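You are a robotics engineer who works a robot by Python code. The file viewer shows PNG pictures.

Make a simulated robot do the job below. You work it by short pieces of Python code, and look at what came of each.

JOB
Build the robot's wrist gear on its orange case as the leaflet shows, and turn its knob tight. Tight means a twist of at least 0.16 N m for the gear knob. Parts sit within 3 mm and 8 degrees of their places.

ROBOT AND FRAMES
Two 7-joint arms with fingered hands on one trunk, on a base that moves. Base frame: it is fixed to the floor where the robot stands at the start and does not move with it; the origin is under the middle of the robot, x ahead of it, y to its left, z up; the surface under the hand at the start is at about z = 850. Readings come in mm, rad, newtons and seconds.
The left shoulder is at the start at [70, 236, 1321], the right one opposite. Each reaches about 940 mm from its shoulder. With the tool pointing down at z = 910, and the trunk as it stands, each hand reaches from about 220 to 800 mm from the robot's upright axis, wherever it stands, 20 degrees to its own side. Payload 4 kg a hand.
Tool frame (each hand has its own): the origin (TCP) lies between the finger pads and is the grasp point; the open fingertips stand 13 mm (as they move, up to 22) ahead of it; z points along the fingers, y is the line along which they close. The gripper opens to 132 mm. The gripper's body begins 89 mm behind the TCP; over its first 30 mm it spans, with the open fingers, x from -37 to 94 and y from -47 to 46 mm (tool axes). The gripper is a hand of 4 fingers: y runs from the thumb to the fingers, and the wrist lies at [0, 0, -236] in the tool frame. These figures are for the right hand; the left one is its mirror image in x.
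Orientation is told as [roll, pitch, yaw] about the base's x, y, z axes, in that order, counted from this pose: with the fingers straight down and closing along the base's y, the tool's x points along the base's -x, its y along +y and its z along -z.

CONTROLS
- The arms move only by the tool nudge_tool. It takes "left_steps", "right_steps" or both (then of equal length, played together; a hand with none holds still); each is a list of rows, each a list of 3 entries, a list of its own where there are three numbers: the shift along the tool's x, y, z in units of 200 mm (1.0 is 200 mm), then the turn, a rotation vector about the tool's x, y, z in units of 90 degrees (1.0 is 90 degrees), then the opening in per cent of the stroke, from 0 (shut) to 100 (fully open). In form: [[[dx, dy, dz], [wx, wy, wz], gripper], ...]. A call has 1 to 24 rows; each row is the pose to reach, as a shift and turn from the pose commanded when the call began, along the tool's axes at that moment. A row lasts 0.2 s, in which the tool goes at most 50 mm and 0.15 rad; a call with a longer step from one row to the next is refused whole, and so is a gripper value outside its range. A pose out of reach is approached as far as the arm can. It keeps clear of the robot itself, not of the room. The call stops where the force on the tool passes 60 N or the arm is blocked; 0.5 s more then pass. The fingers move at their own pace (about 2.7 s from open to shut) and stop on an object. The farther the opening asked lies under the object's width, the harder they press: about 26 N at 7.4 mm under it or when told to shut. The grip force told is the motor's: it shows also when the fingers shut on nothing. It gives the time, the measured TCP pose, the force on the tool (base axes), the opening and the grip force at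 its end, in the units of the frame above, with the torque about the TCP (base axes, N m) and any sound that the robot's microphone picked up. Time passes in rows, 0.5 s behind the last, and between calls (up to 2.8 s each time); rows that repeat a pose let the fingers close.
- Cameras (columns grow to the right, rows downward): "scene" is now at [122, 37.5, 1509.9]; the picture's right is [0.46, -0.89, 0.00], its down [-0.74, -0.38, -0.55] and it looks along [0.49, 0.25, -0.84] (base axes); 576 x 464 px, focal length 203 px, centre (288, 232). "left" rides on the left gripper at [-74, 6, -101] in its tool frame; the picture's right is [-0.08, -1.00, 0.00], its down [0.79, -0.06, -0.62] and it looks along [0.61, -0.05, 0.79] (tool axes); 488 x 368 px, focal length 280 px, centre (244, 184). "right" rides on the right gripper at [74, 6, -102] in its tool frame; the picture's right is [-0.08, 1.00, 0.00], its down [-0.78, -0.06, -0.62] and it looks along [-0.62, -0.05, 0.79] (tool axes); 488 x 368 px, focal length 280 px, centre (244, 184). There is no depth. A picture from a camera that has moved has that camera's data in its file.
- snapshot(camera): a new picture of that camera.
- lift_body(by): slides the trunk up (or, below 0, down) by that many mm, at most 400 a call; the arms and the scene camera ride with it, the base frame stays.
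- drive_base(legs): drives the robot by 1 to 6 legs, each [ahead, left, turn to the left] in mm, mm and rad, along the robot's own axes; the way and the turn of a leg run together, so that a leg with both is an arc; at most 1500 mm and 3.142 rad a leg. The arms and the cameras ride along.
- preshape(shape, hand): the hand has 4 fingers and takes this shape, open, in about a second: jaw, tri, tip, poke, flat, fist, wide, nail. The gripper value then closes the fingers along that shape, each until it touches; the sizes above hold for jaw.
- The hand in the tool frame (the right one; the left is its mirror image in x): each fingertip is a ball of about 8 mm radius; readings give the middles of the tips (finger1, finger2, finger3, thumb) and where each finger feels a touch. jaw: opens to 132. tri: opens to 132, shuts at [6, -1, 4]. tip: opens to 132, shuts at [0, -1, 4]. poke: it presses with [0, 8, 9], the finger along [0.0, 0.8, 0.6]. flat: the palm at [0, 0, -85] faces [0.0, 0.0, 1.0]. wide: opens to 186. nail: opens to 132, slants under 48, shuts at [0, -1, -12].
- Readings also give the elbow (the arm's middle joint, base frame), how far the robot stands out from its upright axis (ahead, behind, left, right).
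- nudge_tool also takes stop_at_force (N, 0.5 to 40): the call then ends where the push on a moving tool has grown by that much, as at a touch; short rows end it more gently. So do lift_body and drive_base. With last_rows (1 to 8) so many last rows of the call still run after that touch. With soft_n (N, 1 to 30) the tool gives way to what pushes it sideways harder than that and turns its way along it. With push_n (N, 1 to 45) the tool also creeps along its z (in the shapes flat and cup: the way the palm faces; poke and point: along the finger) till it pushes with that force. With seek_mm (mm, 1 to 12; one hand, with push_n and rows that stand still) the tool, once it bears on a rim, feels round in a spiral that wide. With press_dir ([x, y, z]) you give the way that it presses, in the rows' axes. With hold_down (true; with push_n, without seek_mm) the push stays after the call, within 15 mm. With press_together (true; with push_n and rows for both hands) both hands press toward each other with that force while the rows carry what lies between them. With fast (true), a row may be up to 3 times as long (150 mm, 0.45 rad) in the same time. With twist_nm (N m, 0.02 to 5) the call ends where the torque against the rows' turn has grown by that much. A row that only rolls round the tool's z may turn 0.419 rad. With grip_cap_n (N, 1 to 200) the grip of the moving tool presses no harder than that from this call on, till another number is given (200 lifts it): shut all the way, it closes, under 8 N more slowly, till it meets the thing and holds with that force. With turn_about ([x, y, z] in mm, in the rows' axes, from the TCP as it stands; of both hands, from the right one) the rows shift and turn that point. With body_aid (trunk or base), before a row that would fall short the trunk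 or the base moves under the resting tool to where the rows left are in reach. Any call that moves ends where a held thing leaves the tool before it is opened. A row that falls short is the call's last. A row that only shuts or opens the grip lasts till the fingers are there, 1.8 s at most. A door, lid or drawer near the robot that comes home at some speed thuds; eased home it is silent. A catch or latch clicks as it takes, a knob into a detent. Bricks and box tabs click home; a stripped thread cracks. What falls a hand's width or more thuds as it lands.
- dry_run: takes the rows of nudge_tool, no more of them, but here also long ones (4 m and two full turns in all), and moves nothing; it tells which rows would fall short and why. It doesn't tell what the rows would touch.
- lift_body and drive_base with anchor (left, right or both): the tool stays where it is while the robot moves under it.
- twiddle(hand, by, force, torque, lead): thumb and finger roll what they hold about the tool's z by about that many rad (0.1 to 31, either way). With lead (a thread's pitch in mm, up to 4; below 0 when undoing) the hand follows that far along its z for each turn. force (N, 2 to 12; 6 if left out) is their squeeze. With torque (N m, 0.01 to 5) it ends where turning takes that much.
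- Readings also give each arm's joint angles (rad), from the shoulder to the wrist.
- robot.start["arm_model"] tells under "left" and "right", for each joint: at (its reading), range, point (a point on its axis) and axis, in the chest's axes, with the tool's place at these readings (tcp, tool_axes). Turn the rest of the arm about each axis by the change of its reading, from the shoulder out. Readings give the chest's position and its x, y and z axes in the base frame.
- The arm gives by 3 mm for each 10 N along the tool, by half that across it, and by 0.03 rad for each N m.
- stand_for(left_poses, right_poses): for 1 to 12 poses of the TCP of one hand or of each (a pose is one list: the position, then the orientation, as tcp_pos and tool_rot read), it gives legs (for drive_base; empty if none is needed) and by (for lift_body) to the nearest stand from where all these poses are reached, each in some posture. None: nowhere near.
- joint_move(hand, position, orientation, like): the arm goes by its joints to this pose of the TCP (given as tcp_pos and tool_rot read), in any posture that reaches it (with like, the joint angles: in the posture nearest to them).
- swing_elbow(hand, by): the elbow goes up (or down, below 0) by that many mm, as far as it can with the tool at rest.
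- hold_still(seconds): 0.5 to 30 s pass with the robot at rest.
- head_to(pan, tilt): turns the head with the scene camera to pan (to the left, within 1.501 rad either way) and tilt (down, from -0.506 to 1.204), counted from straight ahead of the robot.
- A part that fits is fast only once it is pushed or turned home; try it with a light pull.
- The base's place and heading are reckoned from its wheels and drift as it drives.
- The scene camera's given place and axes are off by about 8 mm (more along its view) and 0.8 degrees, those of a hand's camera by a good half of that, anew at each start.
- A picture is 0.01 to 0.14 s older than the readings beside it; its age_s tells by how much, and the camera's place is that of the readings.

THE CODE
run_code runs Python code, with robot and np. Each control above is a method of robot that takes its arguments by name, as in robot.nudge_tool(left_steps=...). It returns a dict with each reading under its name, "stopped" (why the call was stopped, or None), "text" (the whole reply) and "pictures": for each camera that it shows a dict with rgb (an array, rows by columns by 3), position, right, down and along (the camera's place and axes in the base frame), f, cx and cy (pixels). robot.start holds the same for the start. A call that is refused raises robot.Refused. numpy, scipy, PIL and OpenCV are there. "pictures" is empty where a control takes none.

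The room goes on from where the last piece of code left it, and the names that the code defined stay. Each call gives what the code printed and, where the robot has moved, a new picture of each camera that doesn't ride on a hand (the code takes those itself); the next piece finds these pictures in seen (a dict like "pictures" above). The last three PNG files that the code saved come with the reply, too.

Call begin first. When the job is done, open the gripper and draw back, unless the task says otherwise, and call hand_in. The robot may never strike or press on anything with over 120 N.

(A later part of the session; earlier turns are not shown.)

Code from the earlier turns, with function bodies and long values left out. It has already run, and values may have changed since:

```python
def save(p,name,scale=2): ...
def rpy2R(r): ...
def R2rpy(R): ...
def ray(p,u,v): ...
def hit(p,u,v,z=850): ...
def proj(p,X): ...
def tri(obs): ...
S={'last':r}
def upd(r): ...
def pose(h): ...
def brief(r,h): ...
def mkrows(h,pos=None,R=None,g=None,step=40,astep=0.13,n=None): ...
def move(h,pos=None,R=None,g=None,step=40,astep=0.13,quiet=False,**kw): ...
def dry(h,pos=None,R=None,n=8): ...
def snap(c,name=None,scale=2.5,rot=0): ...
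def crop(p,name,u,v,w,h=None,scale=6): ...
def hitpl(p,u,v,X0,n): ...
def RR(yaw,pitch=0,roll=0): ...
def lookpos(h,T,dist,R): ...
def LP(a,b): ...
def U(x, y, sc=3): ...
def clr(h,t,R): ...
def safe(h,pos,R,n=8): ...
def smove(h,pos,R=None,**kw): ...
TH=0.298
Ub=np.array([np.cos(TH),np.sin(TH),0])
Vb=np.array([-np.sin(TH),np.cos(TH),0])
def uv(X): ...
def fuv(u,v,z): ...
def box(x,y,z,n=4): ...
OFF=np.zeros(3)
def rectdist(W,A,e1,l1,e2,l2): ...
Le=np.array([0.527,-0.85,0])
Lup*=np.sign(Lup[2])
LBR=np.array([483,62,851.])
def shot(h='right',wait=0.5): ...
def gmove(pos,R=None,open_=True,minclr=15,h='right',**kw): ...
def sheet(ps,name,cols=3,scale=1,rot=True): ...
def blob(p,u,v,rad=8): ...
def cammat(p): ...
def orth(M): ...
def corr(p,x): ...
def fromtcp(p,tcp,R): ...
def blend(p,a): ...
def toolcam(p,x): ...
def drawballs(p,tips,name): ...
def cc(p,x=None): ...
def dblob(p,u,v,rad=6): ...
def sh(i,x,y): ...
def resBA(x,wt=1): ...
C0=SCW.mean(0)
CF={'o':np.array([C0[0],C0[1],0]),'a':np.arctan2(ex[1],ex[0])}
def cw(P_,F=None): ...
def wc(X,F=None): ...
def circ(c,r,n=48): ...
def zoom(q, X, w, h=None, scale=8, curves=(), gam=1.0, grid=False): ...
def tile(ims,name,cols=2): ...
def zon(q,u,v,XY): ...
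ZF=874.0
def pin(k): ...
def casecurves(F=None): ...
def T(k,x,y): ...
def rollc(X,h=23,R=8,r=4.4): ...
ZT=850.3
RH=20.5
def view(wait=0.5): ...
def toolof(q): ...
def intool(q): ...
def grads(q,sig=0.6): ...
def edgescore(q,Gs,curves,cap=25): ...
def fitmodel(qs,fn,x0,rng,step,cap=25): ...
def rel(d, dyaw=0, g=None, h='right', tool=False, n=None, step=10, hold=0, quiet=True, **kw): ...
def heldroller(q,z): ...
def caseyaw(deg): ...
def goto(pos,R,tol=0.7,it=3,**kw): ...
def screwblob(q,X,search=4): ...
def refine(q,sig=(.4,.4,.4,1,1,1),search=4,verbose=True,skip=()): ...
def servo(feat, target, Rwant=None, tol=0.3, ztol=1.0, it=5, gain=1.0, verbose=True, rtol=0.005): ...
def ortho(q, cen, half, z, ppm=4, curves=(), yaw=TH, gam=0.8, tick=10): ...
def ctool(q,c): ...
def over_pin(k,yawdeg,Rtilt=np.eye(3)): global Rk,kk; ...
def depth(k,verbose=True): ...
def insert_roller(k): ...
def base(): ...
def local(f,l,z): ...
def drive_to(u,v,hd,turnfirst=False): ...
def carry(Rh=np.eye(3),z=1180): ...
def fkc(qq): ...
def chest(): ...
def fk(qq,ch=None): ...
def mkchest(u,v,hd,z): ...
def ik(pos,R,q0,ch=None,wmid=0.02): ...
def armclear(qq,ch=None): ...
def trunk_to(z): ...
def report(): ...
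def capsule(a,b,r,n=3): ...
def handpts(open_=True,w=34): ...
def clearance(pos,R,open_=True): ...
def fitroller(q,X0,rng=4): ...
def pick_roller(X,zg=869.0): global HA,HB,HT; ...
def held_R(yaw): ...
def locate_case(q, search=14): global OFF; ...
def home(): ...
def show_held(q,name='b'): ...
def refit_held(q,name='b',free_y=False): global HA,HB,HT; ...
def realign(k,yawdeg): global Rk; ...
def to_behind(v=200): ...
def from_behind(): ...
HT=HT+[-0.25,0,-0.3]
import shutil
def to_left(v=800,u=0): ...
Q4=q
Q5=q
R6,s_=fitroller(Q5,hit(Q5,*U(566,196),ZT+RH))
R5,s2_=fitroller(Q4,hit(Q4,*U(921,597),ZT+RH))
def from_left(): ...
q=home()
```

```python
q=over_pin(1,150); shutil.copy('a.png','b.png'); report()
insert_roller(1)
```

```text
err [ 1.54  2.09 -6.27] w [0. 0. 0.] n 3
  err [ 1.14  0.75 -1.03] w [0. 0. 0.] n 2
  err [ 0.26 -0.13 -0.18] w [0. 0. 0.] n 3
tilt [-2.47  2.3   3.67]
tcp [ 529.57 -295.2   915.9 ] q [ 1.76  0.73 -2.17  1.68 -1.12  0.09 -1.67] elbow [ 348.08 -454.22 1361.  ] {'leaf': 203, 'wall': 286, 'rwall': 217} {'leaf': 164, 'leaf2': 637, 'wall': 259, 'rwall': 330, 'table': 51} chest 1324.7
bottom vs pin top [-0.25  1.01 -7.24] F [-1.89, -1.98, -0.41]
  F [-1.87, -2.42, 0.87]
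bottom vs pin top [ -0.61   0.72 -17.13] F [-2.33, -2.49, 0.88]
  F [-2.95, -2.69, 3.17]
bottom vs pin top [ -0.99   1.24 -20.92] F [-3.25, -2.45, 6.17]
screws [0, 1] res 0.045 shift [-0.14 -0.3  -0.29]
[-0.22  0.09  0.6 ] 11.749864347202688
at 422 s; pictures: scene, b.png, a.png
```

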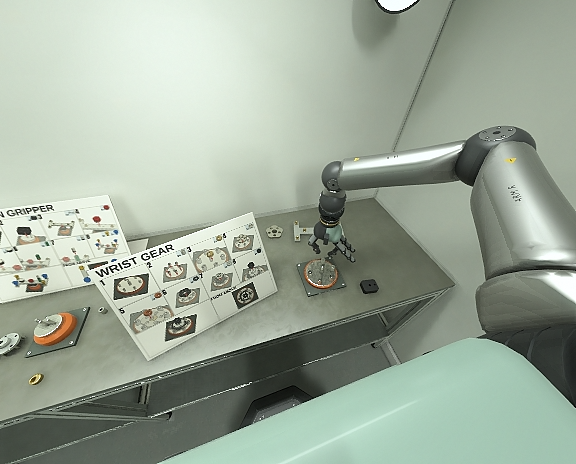

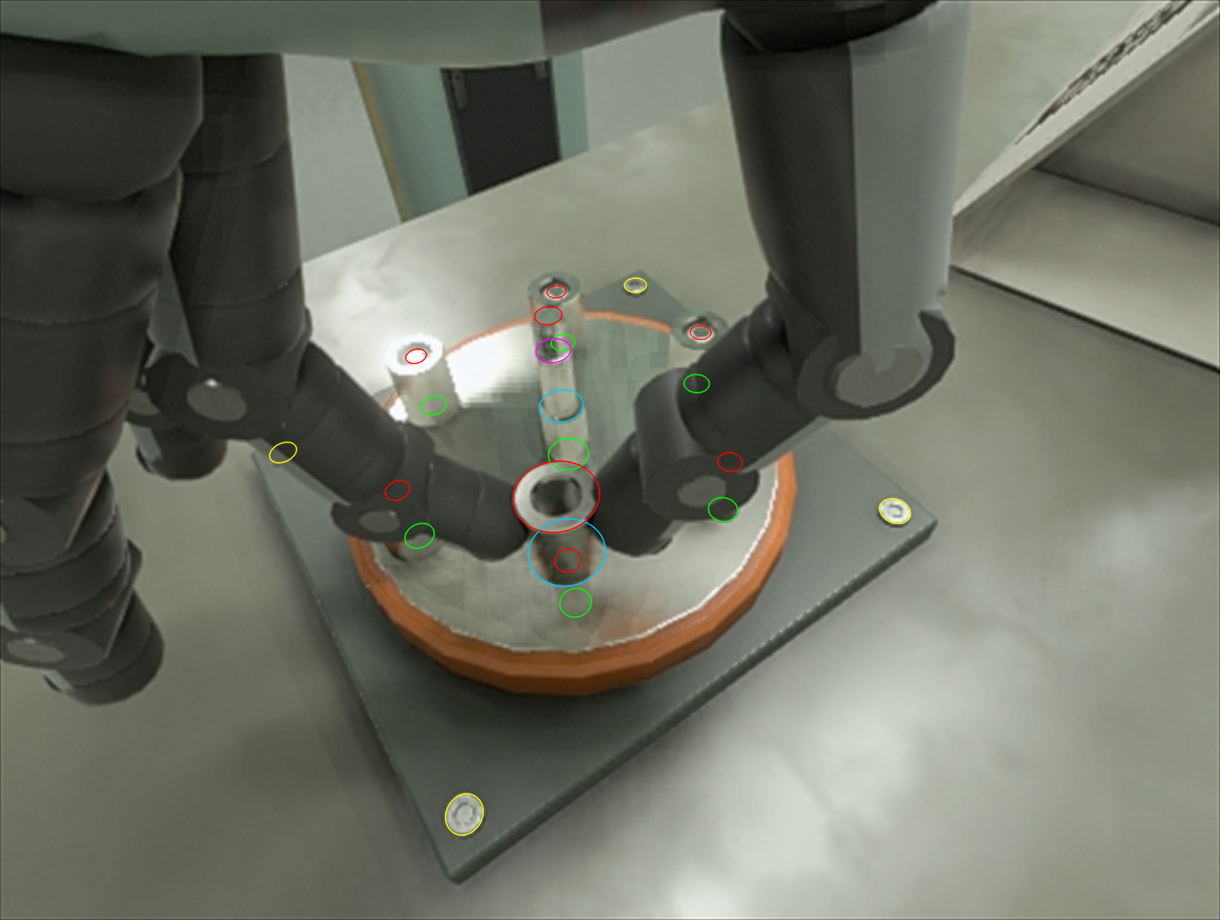

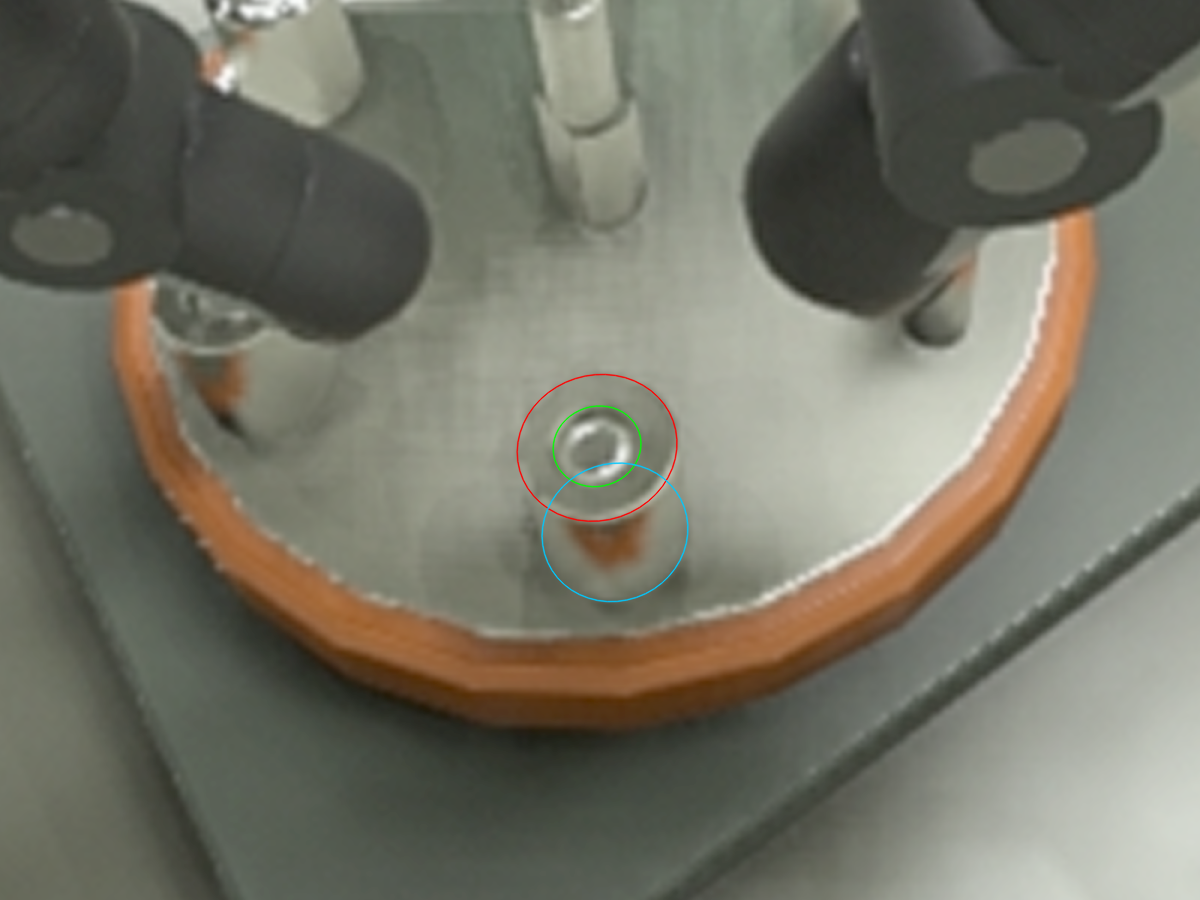

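```python
TH0=0.298; A0=-1.2763044593541335
def uv0(X): return np.array([X[0]*np.cos(TH0)+X[1]*np.sin(TH0),-X[0]*np.sin(TH0)+X[1]*np.cos(TH0),X[2]])
CUV=uv0(np.array([C0[0],C0[1],0]))
bLBR=uv0(LBR); bLe=uv0(Le); bLup=uv0(Lup); bSBR=np.array([692,390,851.])
def sync():
    global TH,Ub,Vb,BO,OFF
    TH=TH0+CF['a']-A0; Ub=np.array([np.cos(TH),np.sin(TH),0]);Vb=np.array([-np.sin(TH),np.cos(TH),0])
    BO=CF['o']-CUV[0]*Ub-CUV[1]*Vb; OFF=np.zeros(3)
def uv(X): X=np.asarray(X,float)-BO; return np.stack([X@Ub,X@Vb,X[...,2]],-1)
def fuv(u,v,z): return BO+u*Ub+v*Vb+np.array([0,0,z])
def duv(u,v,z=0): return u*Ub+v*Vb+np.array([0,0,z])
def clearance(pos,R,open_=True):
    W=uv(np.array(pos)+handpts(open_)@R.T)
    d=dict(leaf=rectdist(W,bLBR,-bLe,425,bLup,305),leaf2=rectdist(W,bSBR,np.array([0,1.,0]),440,np.array([0.53,0,0.85]),305),wall=893-W[:,0].max(),rwall=W[:,1].min()+725,table=W[:,2].min()-850)
    return {k:round(float(v)) for k,v in d.items()}
def armclear(qq,ch=None):
    t,R,pts=fk(qq,ch); W=uv(np.vstack([np.linspace(pts[i],pts[i+1],12) for i in (2,3,4)]))
    return dict(leaf=round(rectdist(W,bLBR,-bLe,425,bLup,305)-55),wall=round(890-W[:,0].max()-55),rwall=round(W[:,1].min()+725-60))
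_lc=locate_case
def locate_case(q,search=20):
    _lc(q,search); sync()
sync(); print(base())
def unwind(yaw=0):
    p0,R_=pose('right')
    if p0[2]<985: rel([0,0,990-p0[2]],step=20)
    j7=S['last']['right_joint angles'][6]
    if j7<-1.0: goto(pose('right')[0],RR(TH+np.radians(90)),it=0)
    goto(cw([0,-25,1010]),RR(TH+yaw),it=0)
unwind()
rel([0,0,0],g=24)
to_left(740)
goto(fuv(520,480,1060),RR(TH+0.5),it=0); report()
q=view()
tile([zoom(q,(244,184),488,368,2.5,gam=0.9,curves=rollc(fuv(572,470,870.8),RH))[0]],'a',1)
```

```text
(np.float64(9.697779989790087), np.float64(-12.869544721680489), np.float64(0.019254245377396118))
base [  1.53 747.72  -0.01] None
tcp [ 522.43  478.68 1061.2 ] q [ 2.15  0.71 -2.27  1.84 -1.18  0.34  0.54] elbow [ 309.37  300.37 1464.  ] {'leaf': 163, 'wall': 316, 'rwall': 965} {'leaf': 55, 'leaf2': 234, 'wall': 310, 'rwall': 1144, 'table': 197} chest 1325.9
at 440 s; pictures: scene, a.png
```

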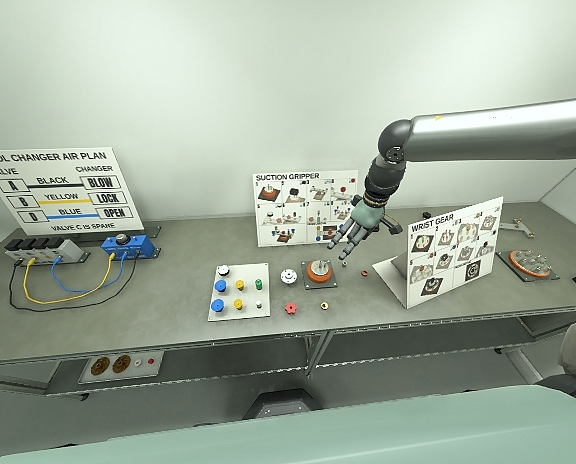

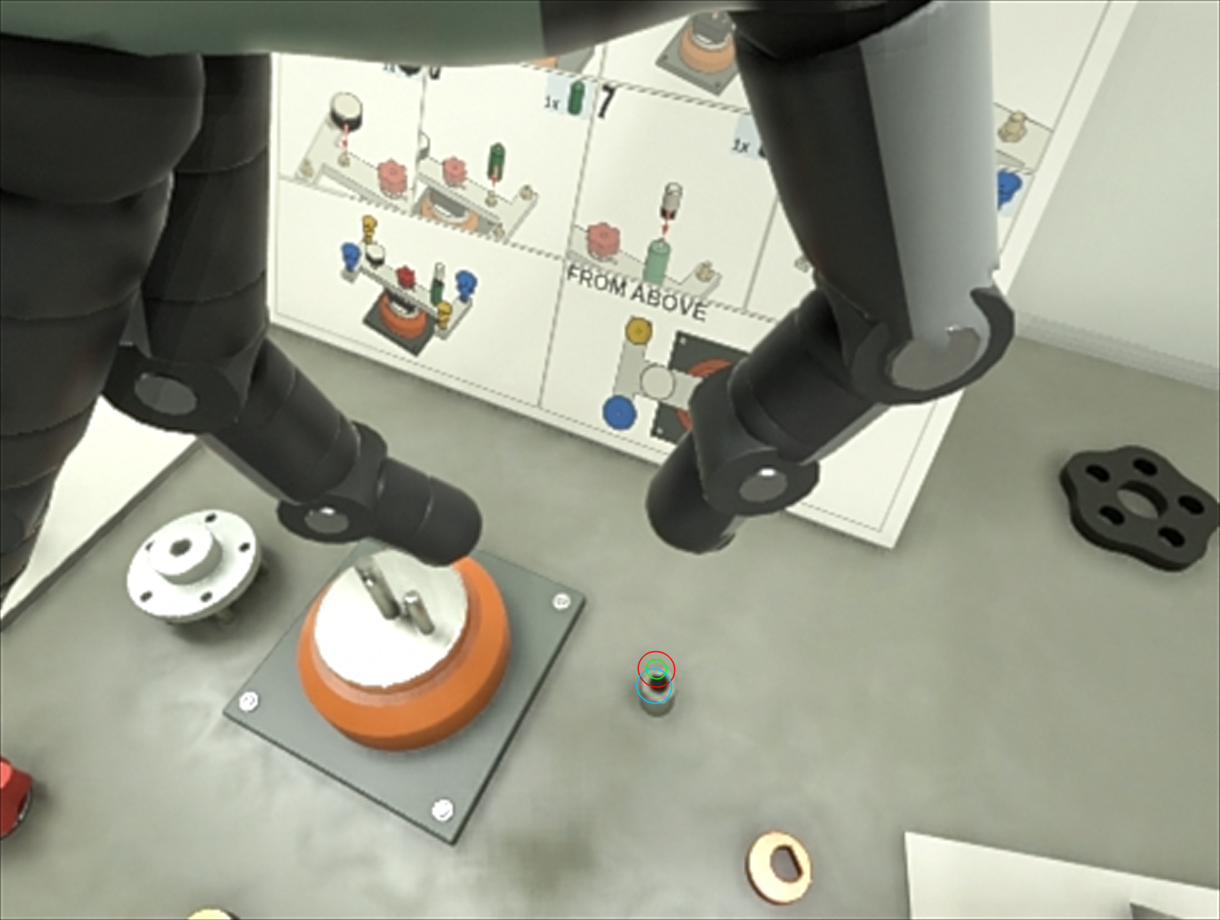

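```python
R5,s_=fitroller(q,hit(q,*U(656,681,2.5),ZT+RH)); print(uv(R5),s_,uv(hit(q,*U(893,548,2.5),851)),uv(hit(q,*U(906,833,2.5),851)))
goto(fuv(565,530,1060),RR(TH),it=0)
Rg=RR(TH-np.radians(88))
goto(fuv(567,500,1030),Rg,it=0); report()
goto(np.array([R5[0],R5[1],930]),Rg,it=0,step=20); report()
print(clearance(np.array([R5[0],R5[1],869]),Rg,False),safe('right',np.array([R5[0],R5[1],869]),Rg))
pick_roller(R5); report()
```

```text
[566.51 466.29 870.8 ] 16.50910857619381 [692.14 384.4  851.  ] [558.72 353.49 851.  ]
tcp [ 567.73  498.63 1031.1 ] q [ 1.93  0.64 -2.08  1.61 -1.28  0.27  2.47] elbow [ 347.76  326.34 1416.3 ] {'leaf': 152, 'wall': 270, 'rwall': 989} {'leaf': 83, 'leaf2': 110, 'wall': 213, 'rwall': 1165, 'table': 167} chest 1324.5
tcp [566.58 466.51 930.  ] q [ 1.76  0.67 -2.15  1.55 -1.11  0.16  2.41] elbow [ 351.27  314.94 1362.3 ] {'leaf': 62, 'wall': 273, 'rwall': 979} {'leaf': 51, 'leaf2': 58, 'wall': 215, 'rwall': 1132, 'table': 66} chest 1321.8
{'leaf': 54, 'leaf2': 25, 'wall': 215, 'rwall': 1132, 'table': 5} True
  centre err (tool) [ 1.16 -1.9  -1.46]
  centre err (tool) [ 0.74 -1.08 -1.59]
  centre err (tool) [-0.17 -0.16 -0.16]
w 11.2 gf 13.1 F [-0.3, -0.3, 0.0]
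before [-0.16 -0.14 -1.96] held [-0.16  0.01 -2.61] 19.917741978198606 [[23.0, 77.9, 3.7], [-0.6, 11.9, 4.8], [-23.4, 79.5, 3.8], [-0.1, -14.9, 3.3]]
tcp [565.34 467.28 891.8 ] q [ 1.68  0.65 -2.15  1.5  -1.06  0.12  2.39] elbow [ 356.32  320.99 1338.9 ] {'leaf': 49, 'wall': 273, 'rwall': 985} {'leaf': 55, 'leaf2': 39, 'wall': 216, 'rwall': 1133, 'table': 28} chest 1323.5
at 458 s; pictures: scene, a.png
```

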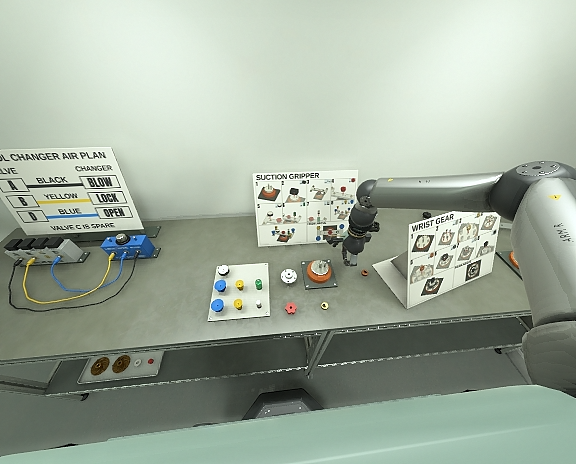

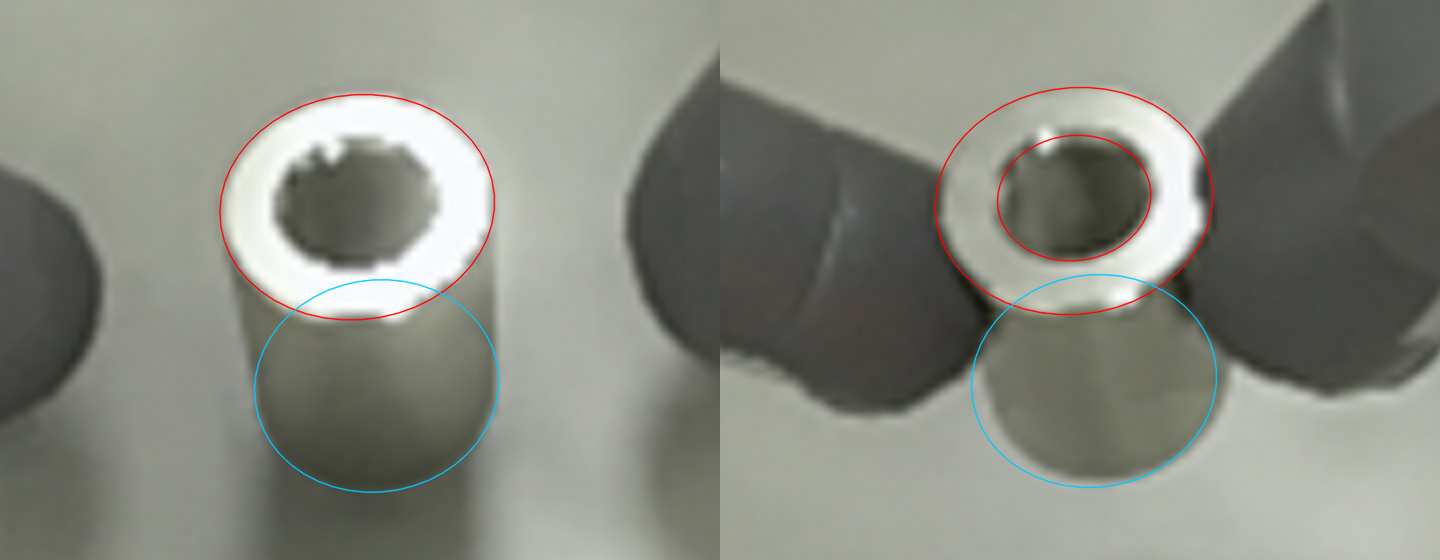

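```python
rel([0,0,90],step=20)
goto(fuv(555,520,1050),Rg,it=0)
goto(fuv(480,520,1170),RR(TH-0.5),it=0)
def home():
    a=S['last']['robot x, y, heading'][2]
    goto(local(440,-290,1230 if S['last']['chest position'][2]>1400 else 1180),RR(a),it=0)
    drive_to(0,0,0,turnfirst=True)
    trunk_to(1325)
    upd(robot.head_to(pan=-0.3,tilt=0.8))
    goto(cw([0,-40,1015]),RR(caseyaw(0)),it=0)
    q=view(); 
    try: locate_case(q)
    finally: tile([zoom(q,(244,184),488,368,2,casecurves(),gam=0.9)[0]],'b',1)
    return q
q=home(); refit_held(q,'a')
```

```text
base [-12.81  -1.36  -0.02] None
case: n 3 score 111 shift [-8.5  -5.59] turn -0.0145 dz -0.35 res 1.32
Traceback (most recent call last):
  File "code67", line 16, in <module>
    q=home(); refit_held(q,'a')
  File "code67", line 13, in home
    try: locate_case(q)
         ~~~~~~~~~~~^^^
  File "code65", line 22, in locate_case
    _lc(q,search); sync()
    ~~~^^^^^^^^^^
  File "code52", line 22, in locate_case
    assert len(ob)>=3 and np.abs(so.fun[:-1]).max()*.15<1.0
           ^^^^^^^^^^^^^^^^^^^^^^^^^^^^^^^^^^^^^^^^^^^^^^^^
AssertionError
at 472 s; pictures: scene, b.png
```

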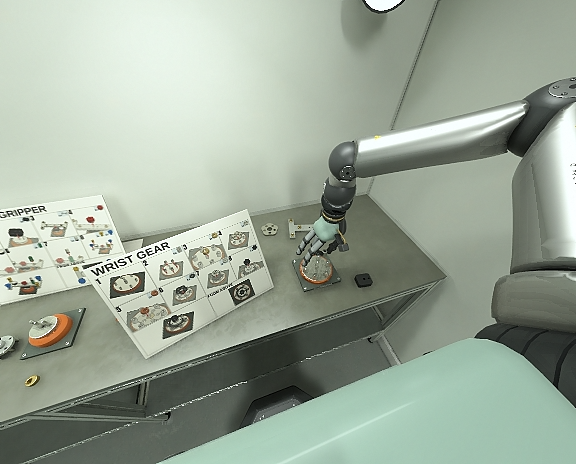

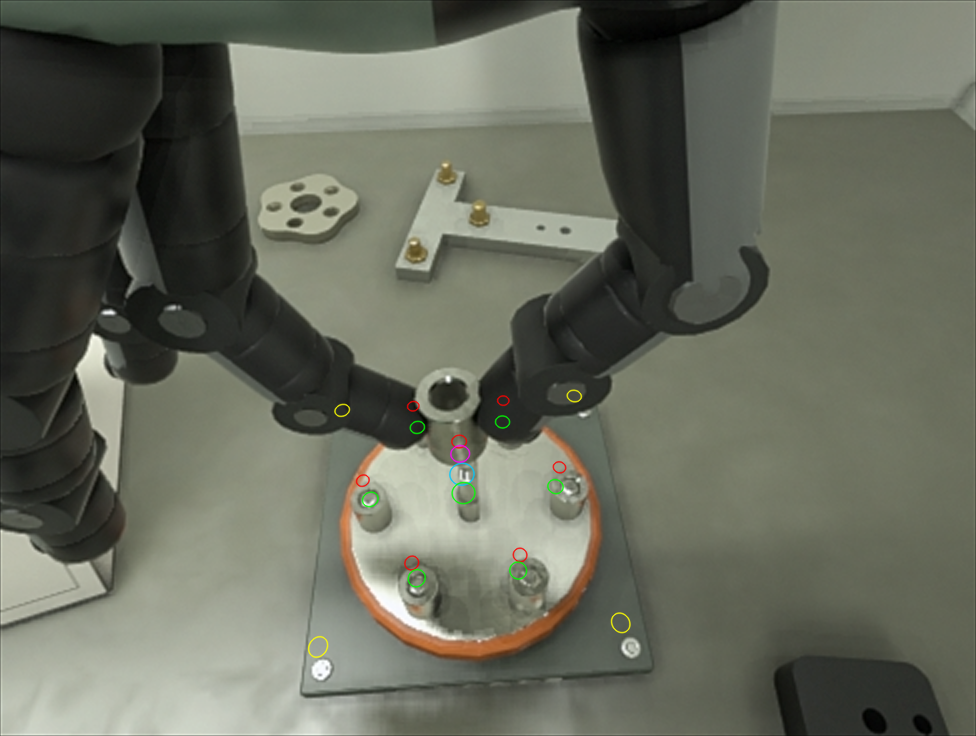

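```python
def find_case():
    goto(cw([0,-32,1045]),RR(caseyaw(0)),it=0)
    q=view()
    try: locate_case(q)
    finally: tile([zoom(q,(244,184),488,368,2,casecurves(),gam=0.9)[0]],'b',1)
    return q
def home():
    a=S['last']['robot x, y, heading'][2]
    goto(local(440,-290,1230 if S['last']['chest position'][2]>1400 else 1180),RR(a),it=0)
    drive_to(0,0,0,turnfirst=True)
    trunk_to(1325)
    upd(robot.head_to(pan=-0.3,tilt=0.8))
    return find_case()
q=find_case(); refit_held(q,'a')
```

```text
case: n 4 score 240 shift [-8.33 -6.17] turn -0.0084 dz -0.01 res 0.08
refit [-0.32 -0.18  1.02] 18.8 HT [-0.16  0.   -2.78] HB [-0.17 -1.09 17.69] HA [-0.   -0.05  1.  ]
at 473 s; pictures: scene, b.png, a.png
```

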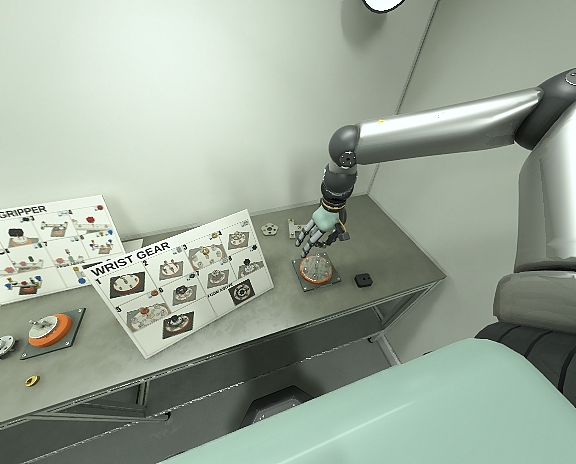

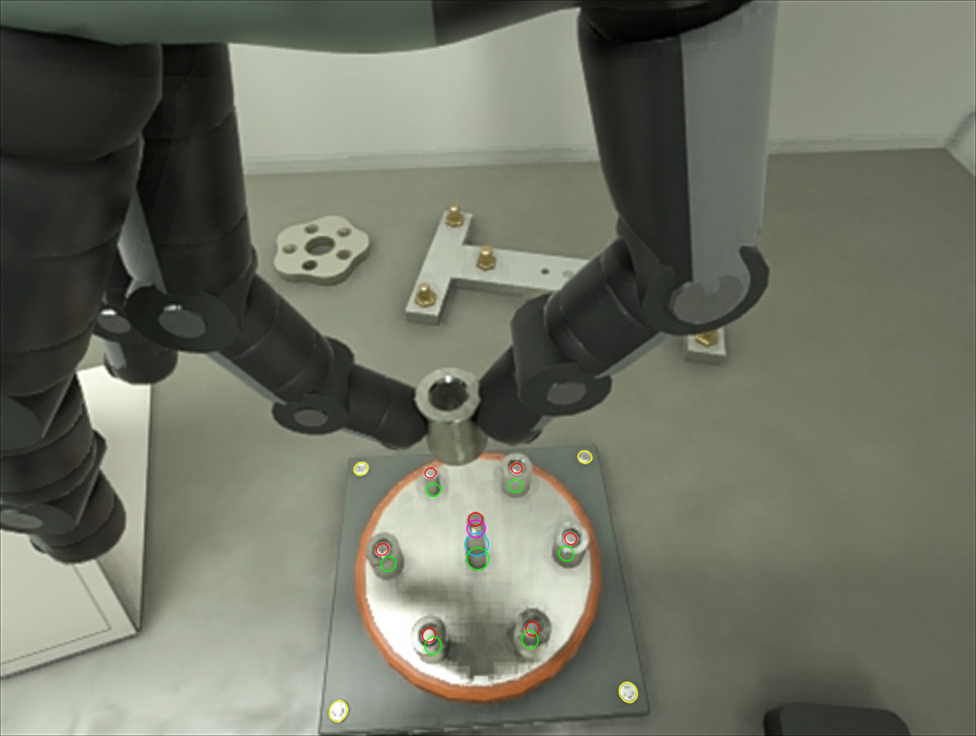

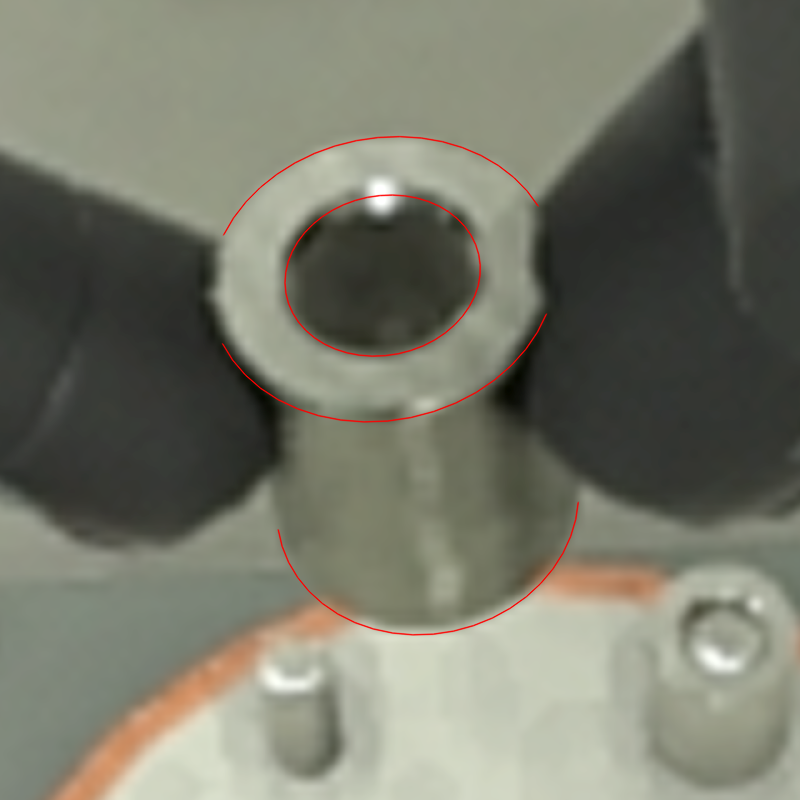

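```python
HA=np.array([0,-0.035,1.]);HA/=np.linalg.norm(HA); HT=HT+[-0.15,0.1,-0.2]; HB=HT+HA*RH
goto(cw([0,0,1000]),RR(caseyaw(90)),it=0)
q=over_pin(2,210); shutil.copy('a.png','b.png'); report()
insert_roller(2)
```

```text
err [ 0.54  0.32 -8.01] w [0. 0. 0.] n 3
  err [ 0.29 -0.69 -1.9 ] w [0. 0. 0.] n 3
  err [-0.47  0.24  0.03] w [0. 0. 0.] n 3
  err [ 0.16 -0.95 -0.18] w [0. 0. 0.] n 2
  err [-0.68 -0.07 -0.83] w [0. 0. 0.] n 3
  err [-0.37  0.83 -0.06] w [0. 0. 0.] n 3
  err [-0.41  0.84 -0.13] w [0. 0. 0.] n 3
tilt [ 2.68  1.57 -4.27]
tcp [ 542.19 -243.99  914.6 ] q [ 1.82  0.55 -2.29  1.65 -0.99  0.13 -2.6 ] elbow [ 363.26 -404.78 1382.  ] {'leaf': 167, 'wall': 301, 'rwall': 259} {'leaf': 120, 'leaf2': 588, 'wall': 259, 'rwall': 373, 'table': 50} chest 1325.2
bottom vs pin top [ 0.84 -0.09 -5.83] F [-0.1, 0.37, -0.1]
  F [0.6, 0.59, 1.32]
bottom vs pin top [  0.16  -0.14 -19.63] F [-0.12, 0.8, 5.2]
screws [0, 1, 2, 3] res 0.48 shift [ 0.14 -0.79 -0.15]
[ 1.03 -1.04  0.6 ] 14.12880636774739
at 496 s; pictures: scene, b.png, a.png
```

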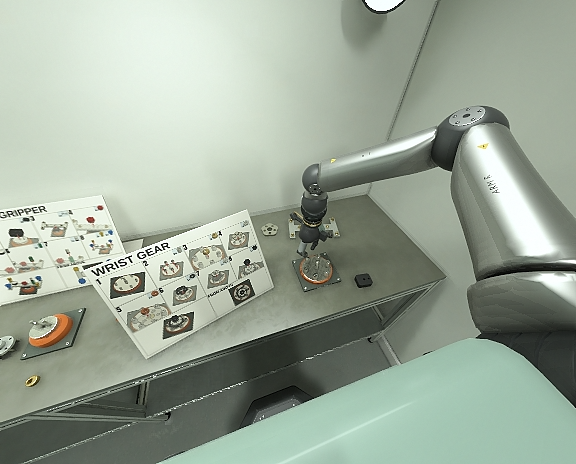

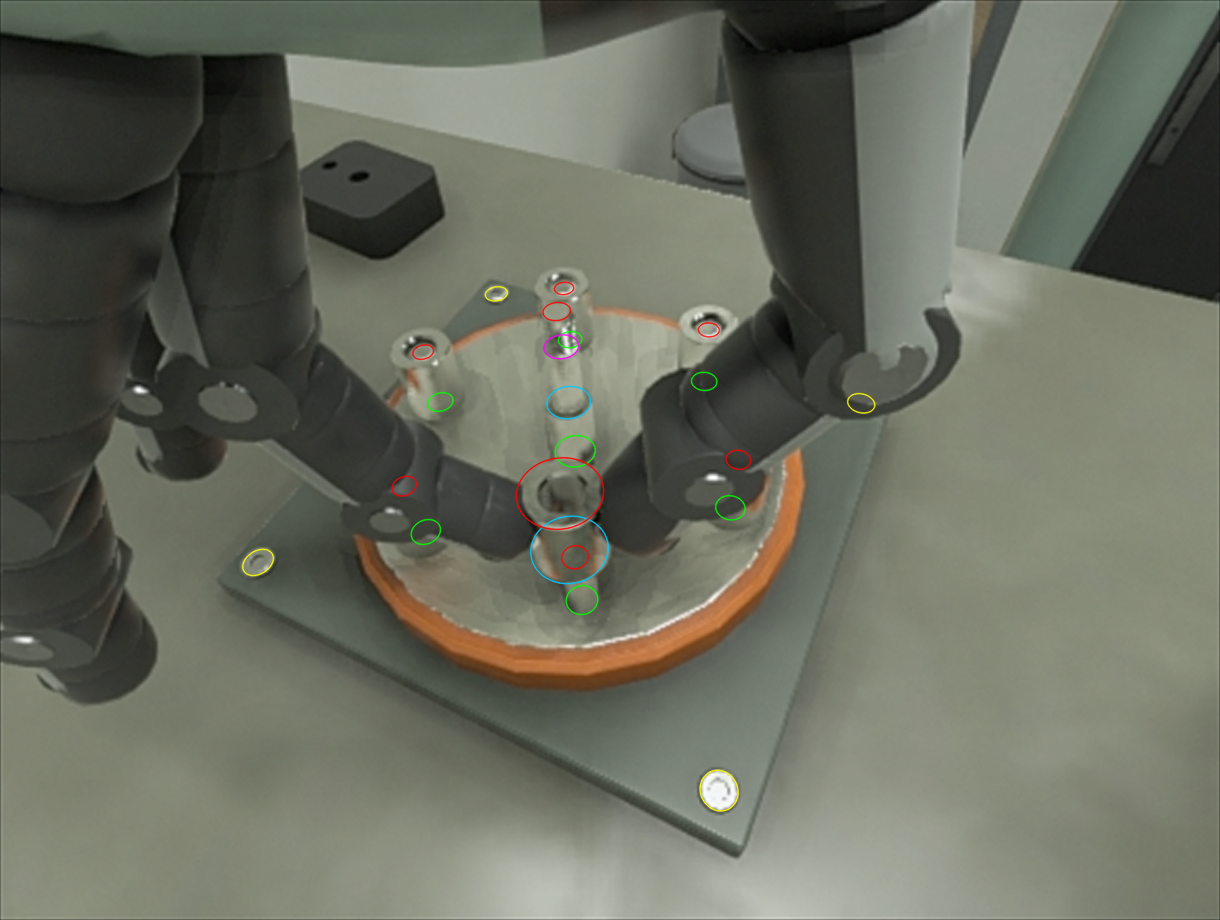

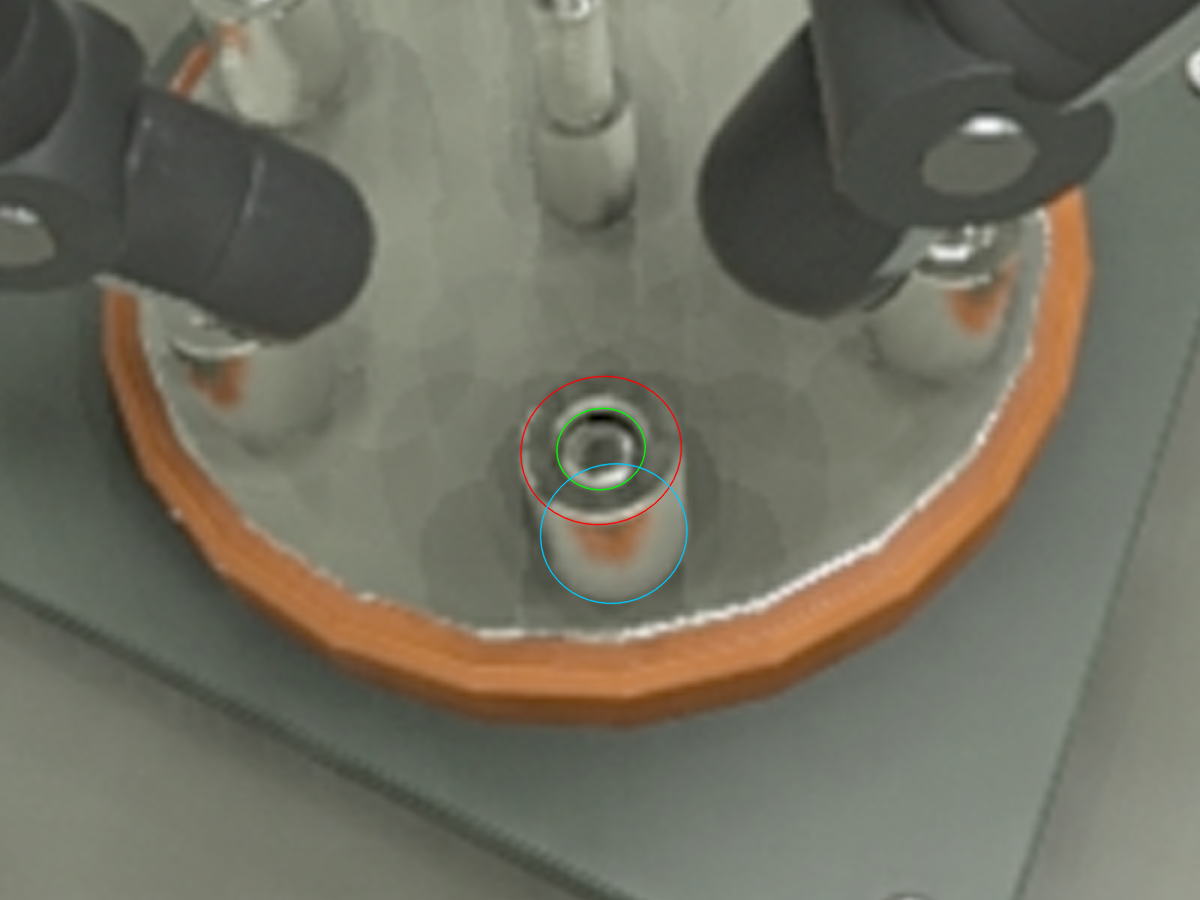

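```python
rel([0,0,50],step=20)
rel([0,0,0],g=100)
gmove(cw([40,0,1000]),RR(caseyaw(120)),quiet=True)
V=[]
for yaw,pit,d in [(90,-0.3,200),(45,-0.2,200),(0,-0.3,200)]:
    R_=RR(caseyaw(yaw),pit); t=lookpos('right',cw([0,0,893]),d,R_)
    print(clearance(t,R_)); 
    gmove(t,R_,quiet=True); V.append(refine(view()))
def shaftc(): 
    a=np.arccos(3.75/5.5); th=np.linspace(a,2*np.pi-a,30); D=np.stack([5.5*np.cos(th),5.5*np.sin(th),0*th],1); D=np.vstack([D,D[:1]])
    return [(cw(D+[0,0,893.7]),2),(cw(D+[0,0,ZF]),2)]
def rollersc(): return [cw(circ(pin(k)*[1,1,0]+[0,0,ZF+RH],8.05)) for k in range(6)]
for nm,qv in zip('abc',V): tile([zoom(qv,cw([0,0,893]),180,130,7.5,rollersc()+shaftc())[0]],nm,1)
```

```text
{'leaf': 241, 'leaf2': 723, 'wall': 301, 'rwall': 264, 'table': 66}
screws [1, 2] res 0.12 shift [ 0.36 -0.55  0.9 ]
{'leaf': 174, 'leaf2': 674, 'wall': 368, 'rwall': 320, 'table': 74}
screws [1, 2, 3] res 0.165 shift [ 0.05 -0.63 -1.2 ]
{'leaf': 102, 'leaf2': 598, 'wall': 423, 'rwall': 370, 'table': 66}
screws [2, 3] res 0.09 shift [ 0.53 -0.2   0.09]
at 511 s; pictures: scene, a.png, b.png, c.png
```

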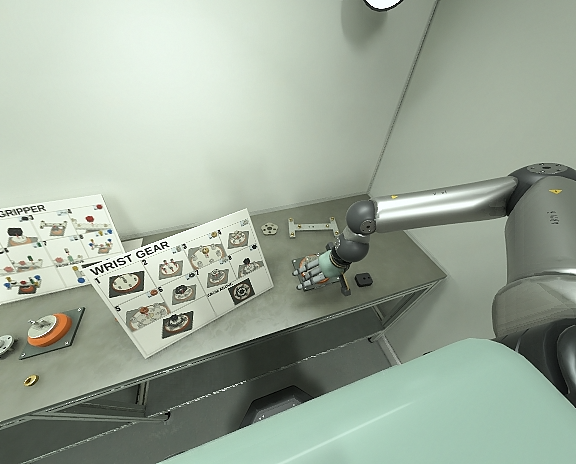

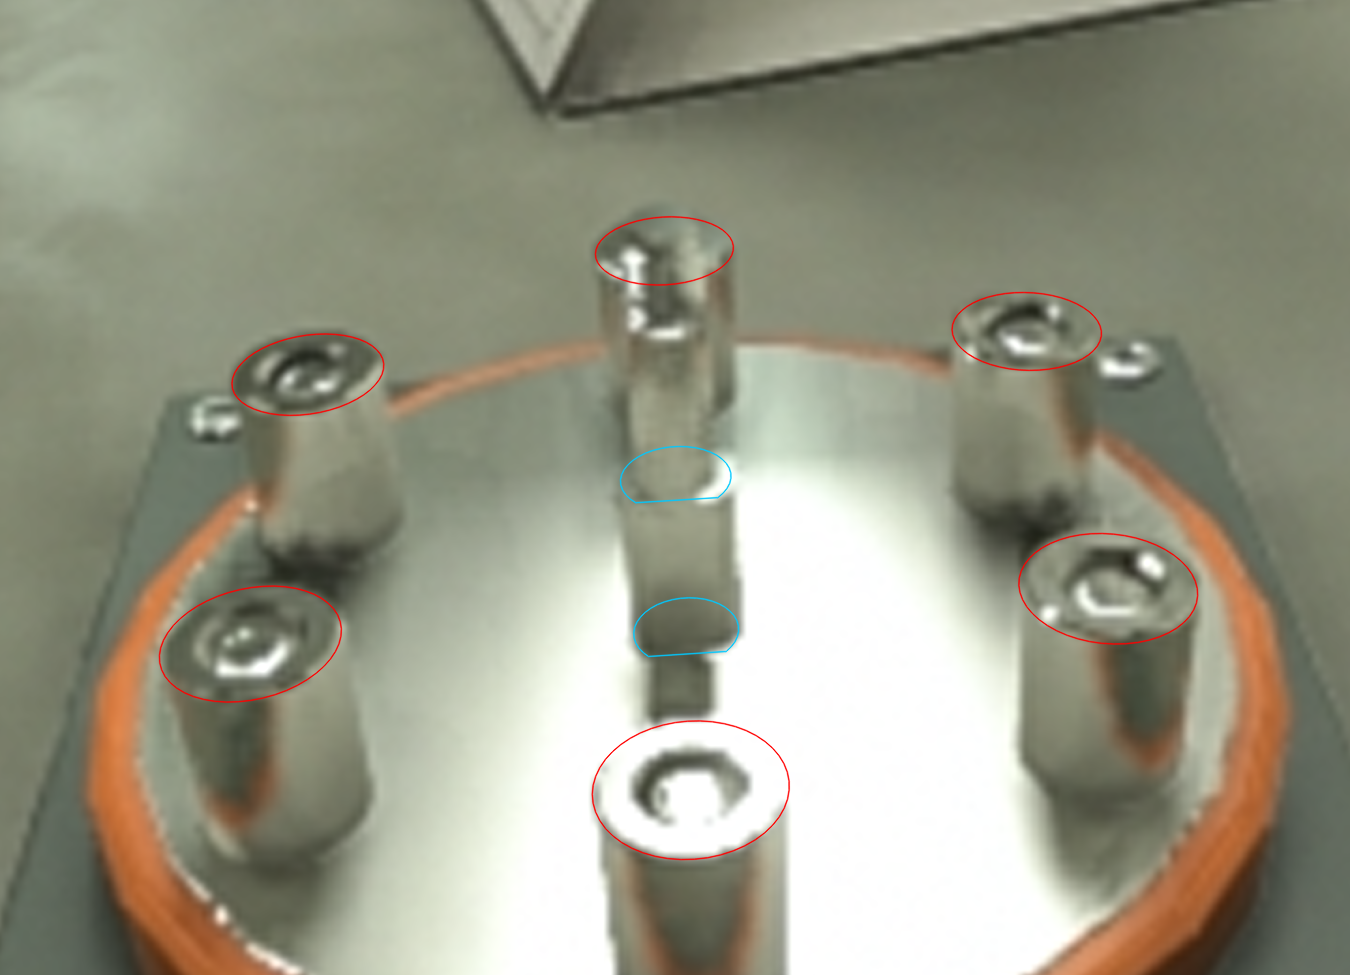

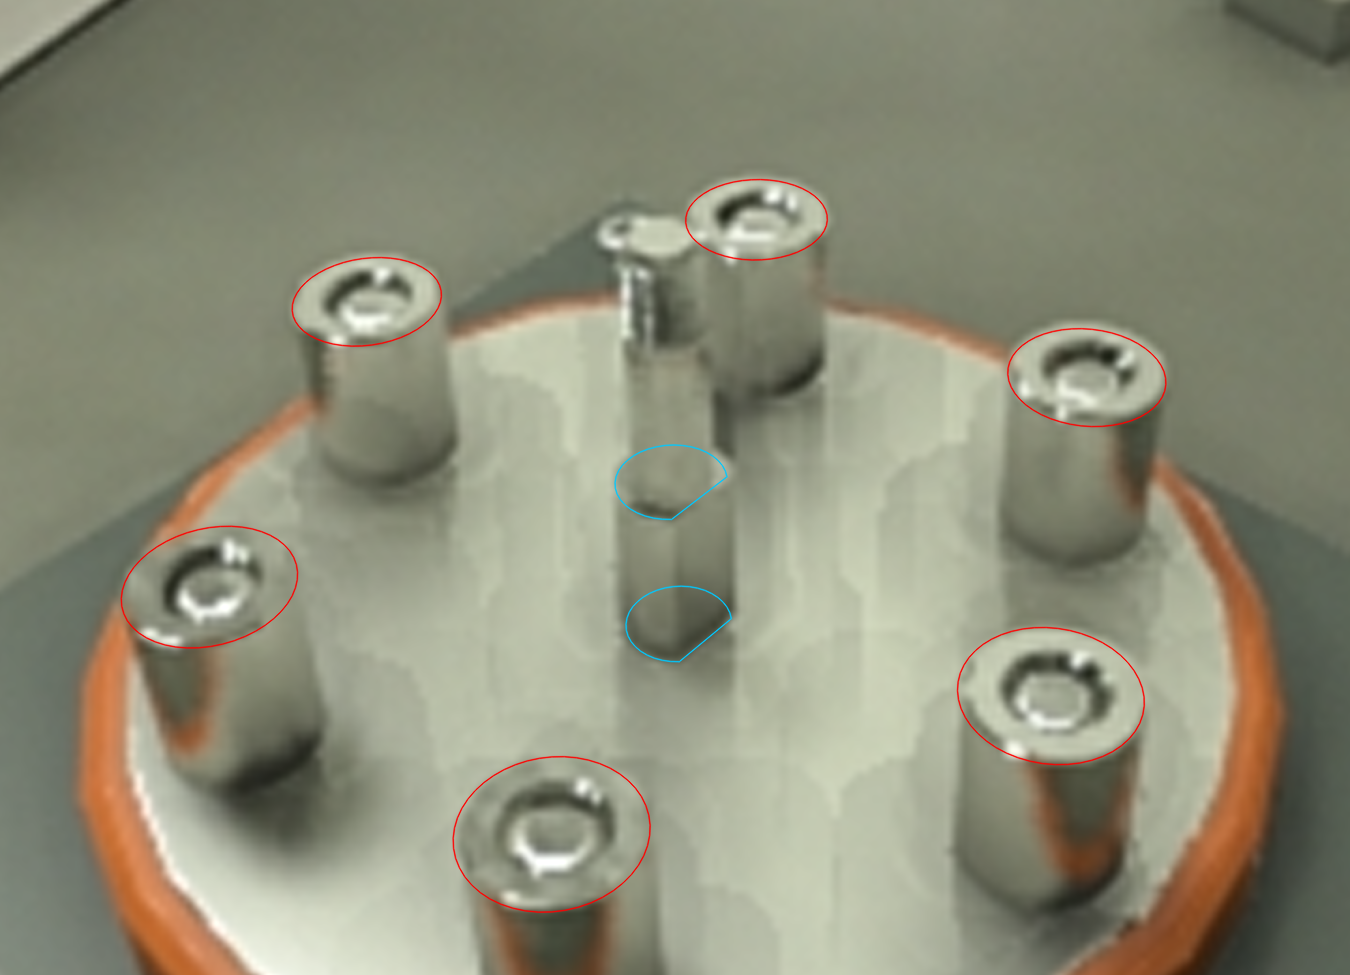

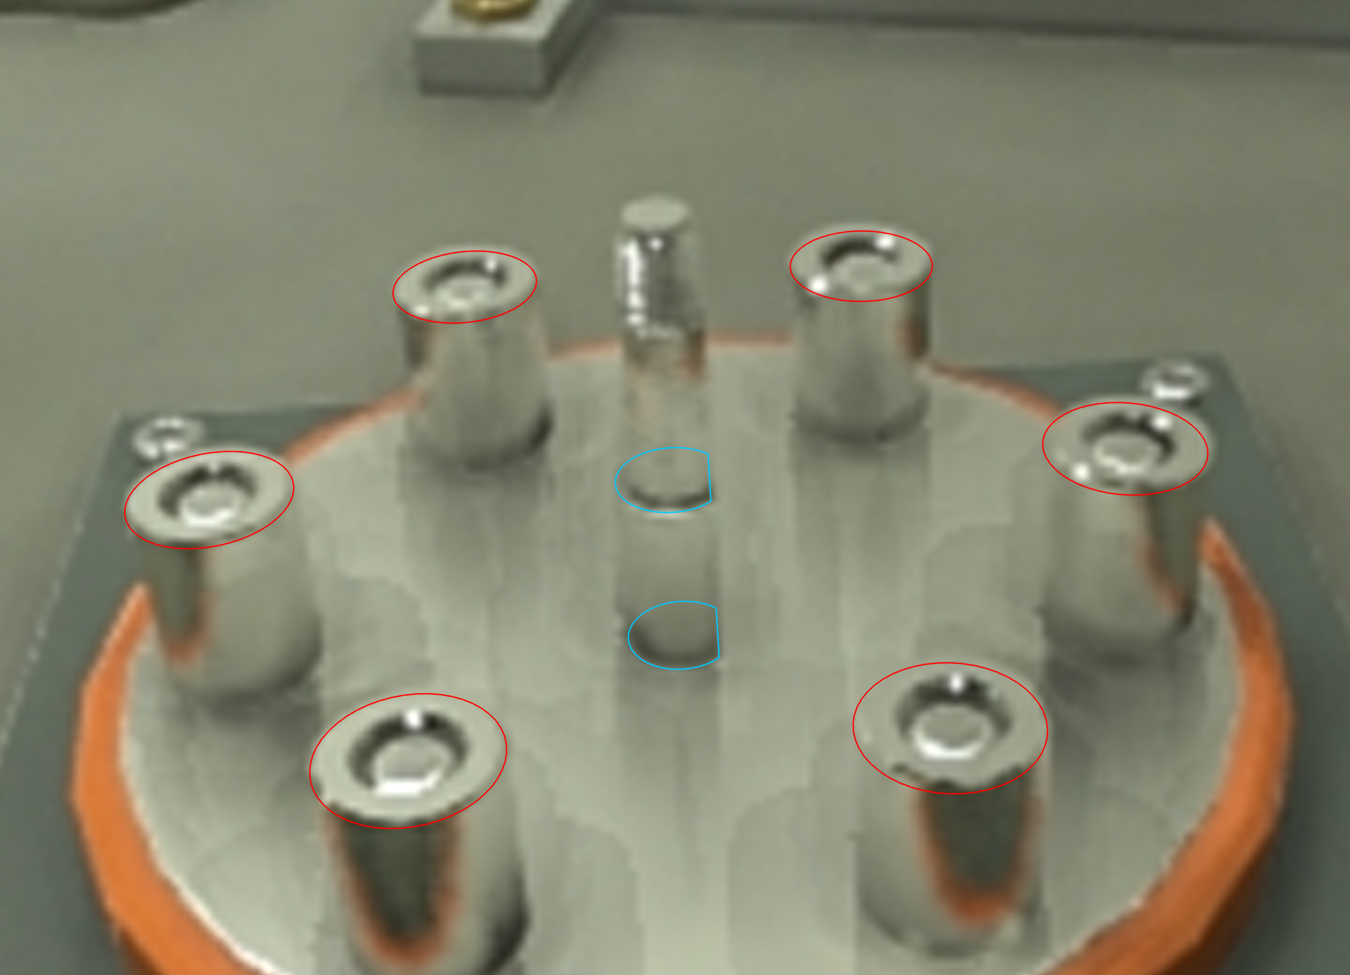

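```python
gmove(cw([0,-60,1010]),RR(TH),quiet=True)
to_left(800)
BX=fuv(414,582,860)
VB=[]
for yaw,pit,d in [(0,0.55,190),(0,-0.15,170)]:
    R_=RR(TH+np.radians(yaw),pit); t=lookpos('right',BX,d,R_); print(uv(t),clearance(t,R_))
    if not VB: gmove(t+[0,0,70],R_,quiet=True)
    gmove(t,R_,quiet=True,step=25); VB.append(view())
    if len(VB)==1: break
q=VB[0]; im,mb=zoom(q,BX,160,120,8); tile([im],'a',1)
```

```text
base [-11.9  796.97  -0.01] None
[402.59 585.   923.86] {'leaf': 150, 'leaf2': 226, 'wall': 303, 'rwall': 1217, 'table': 52}
at 524 s; pictures: scene, a.png
```

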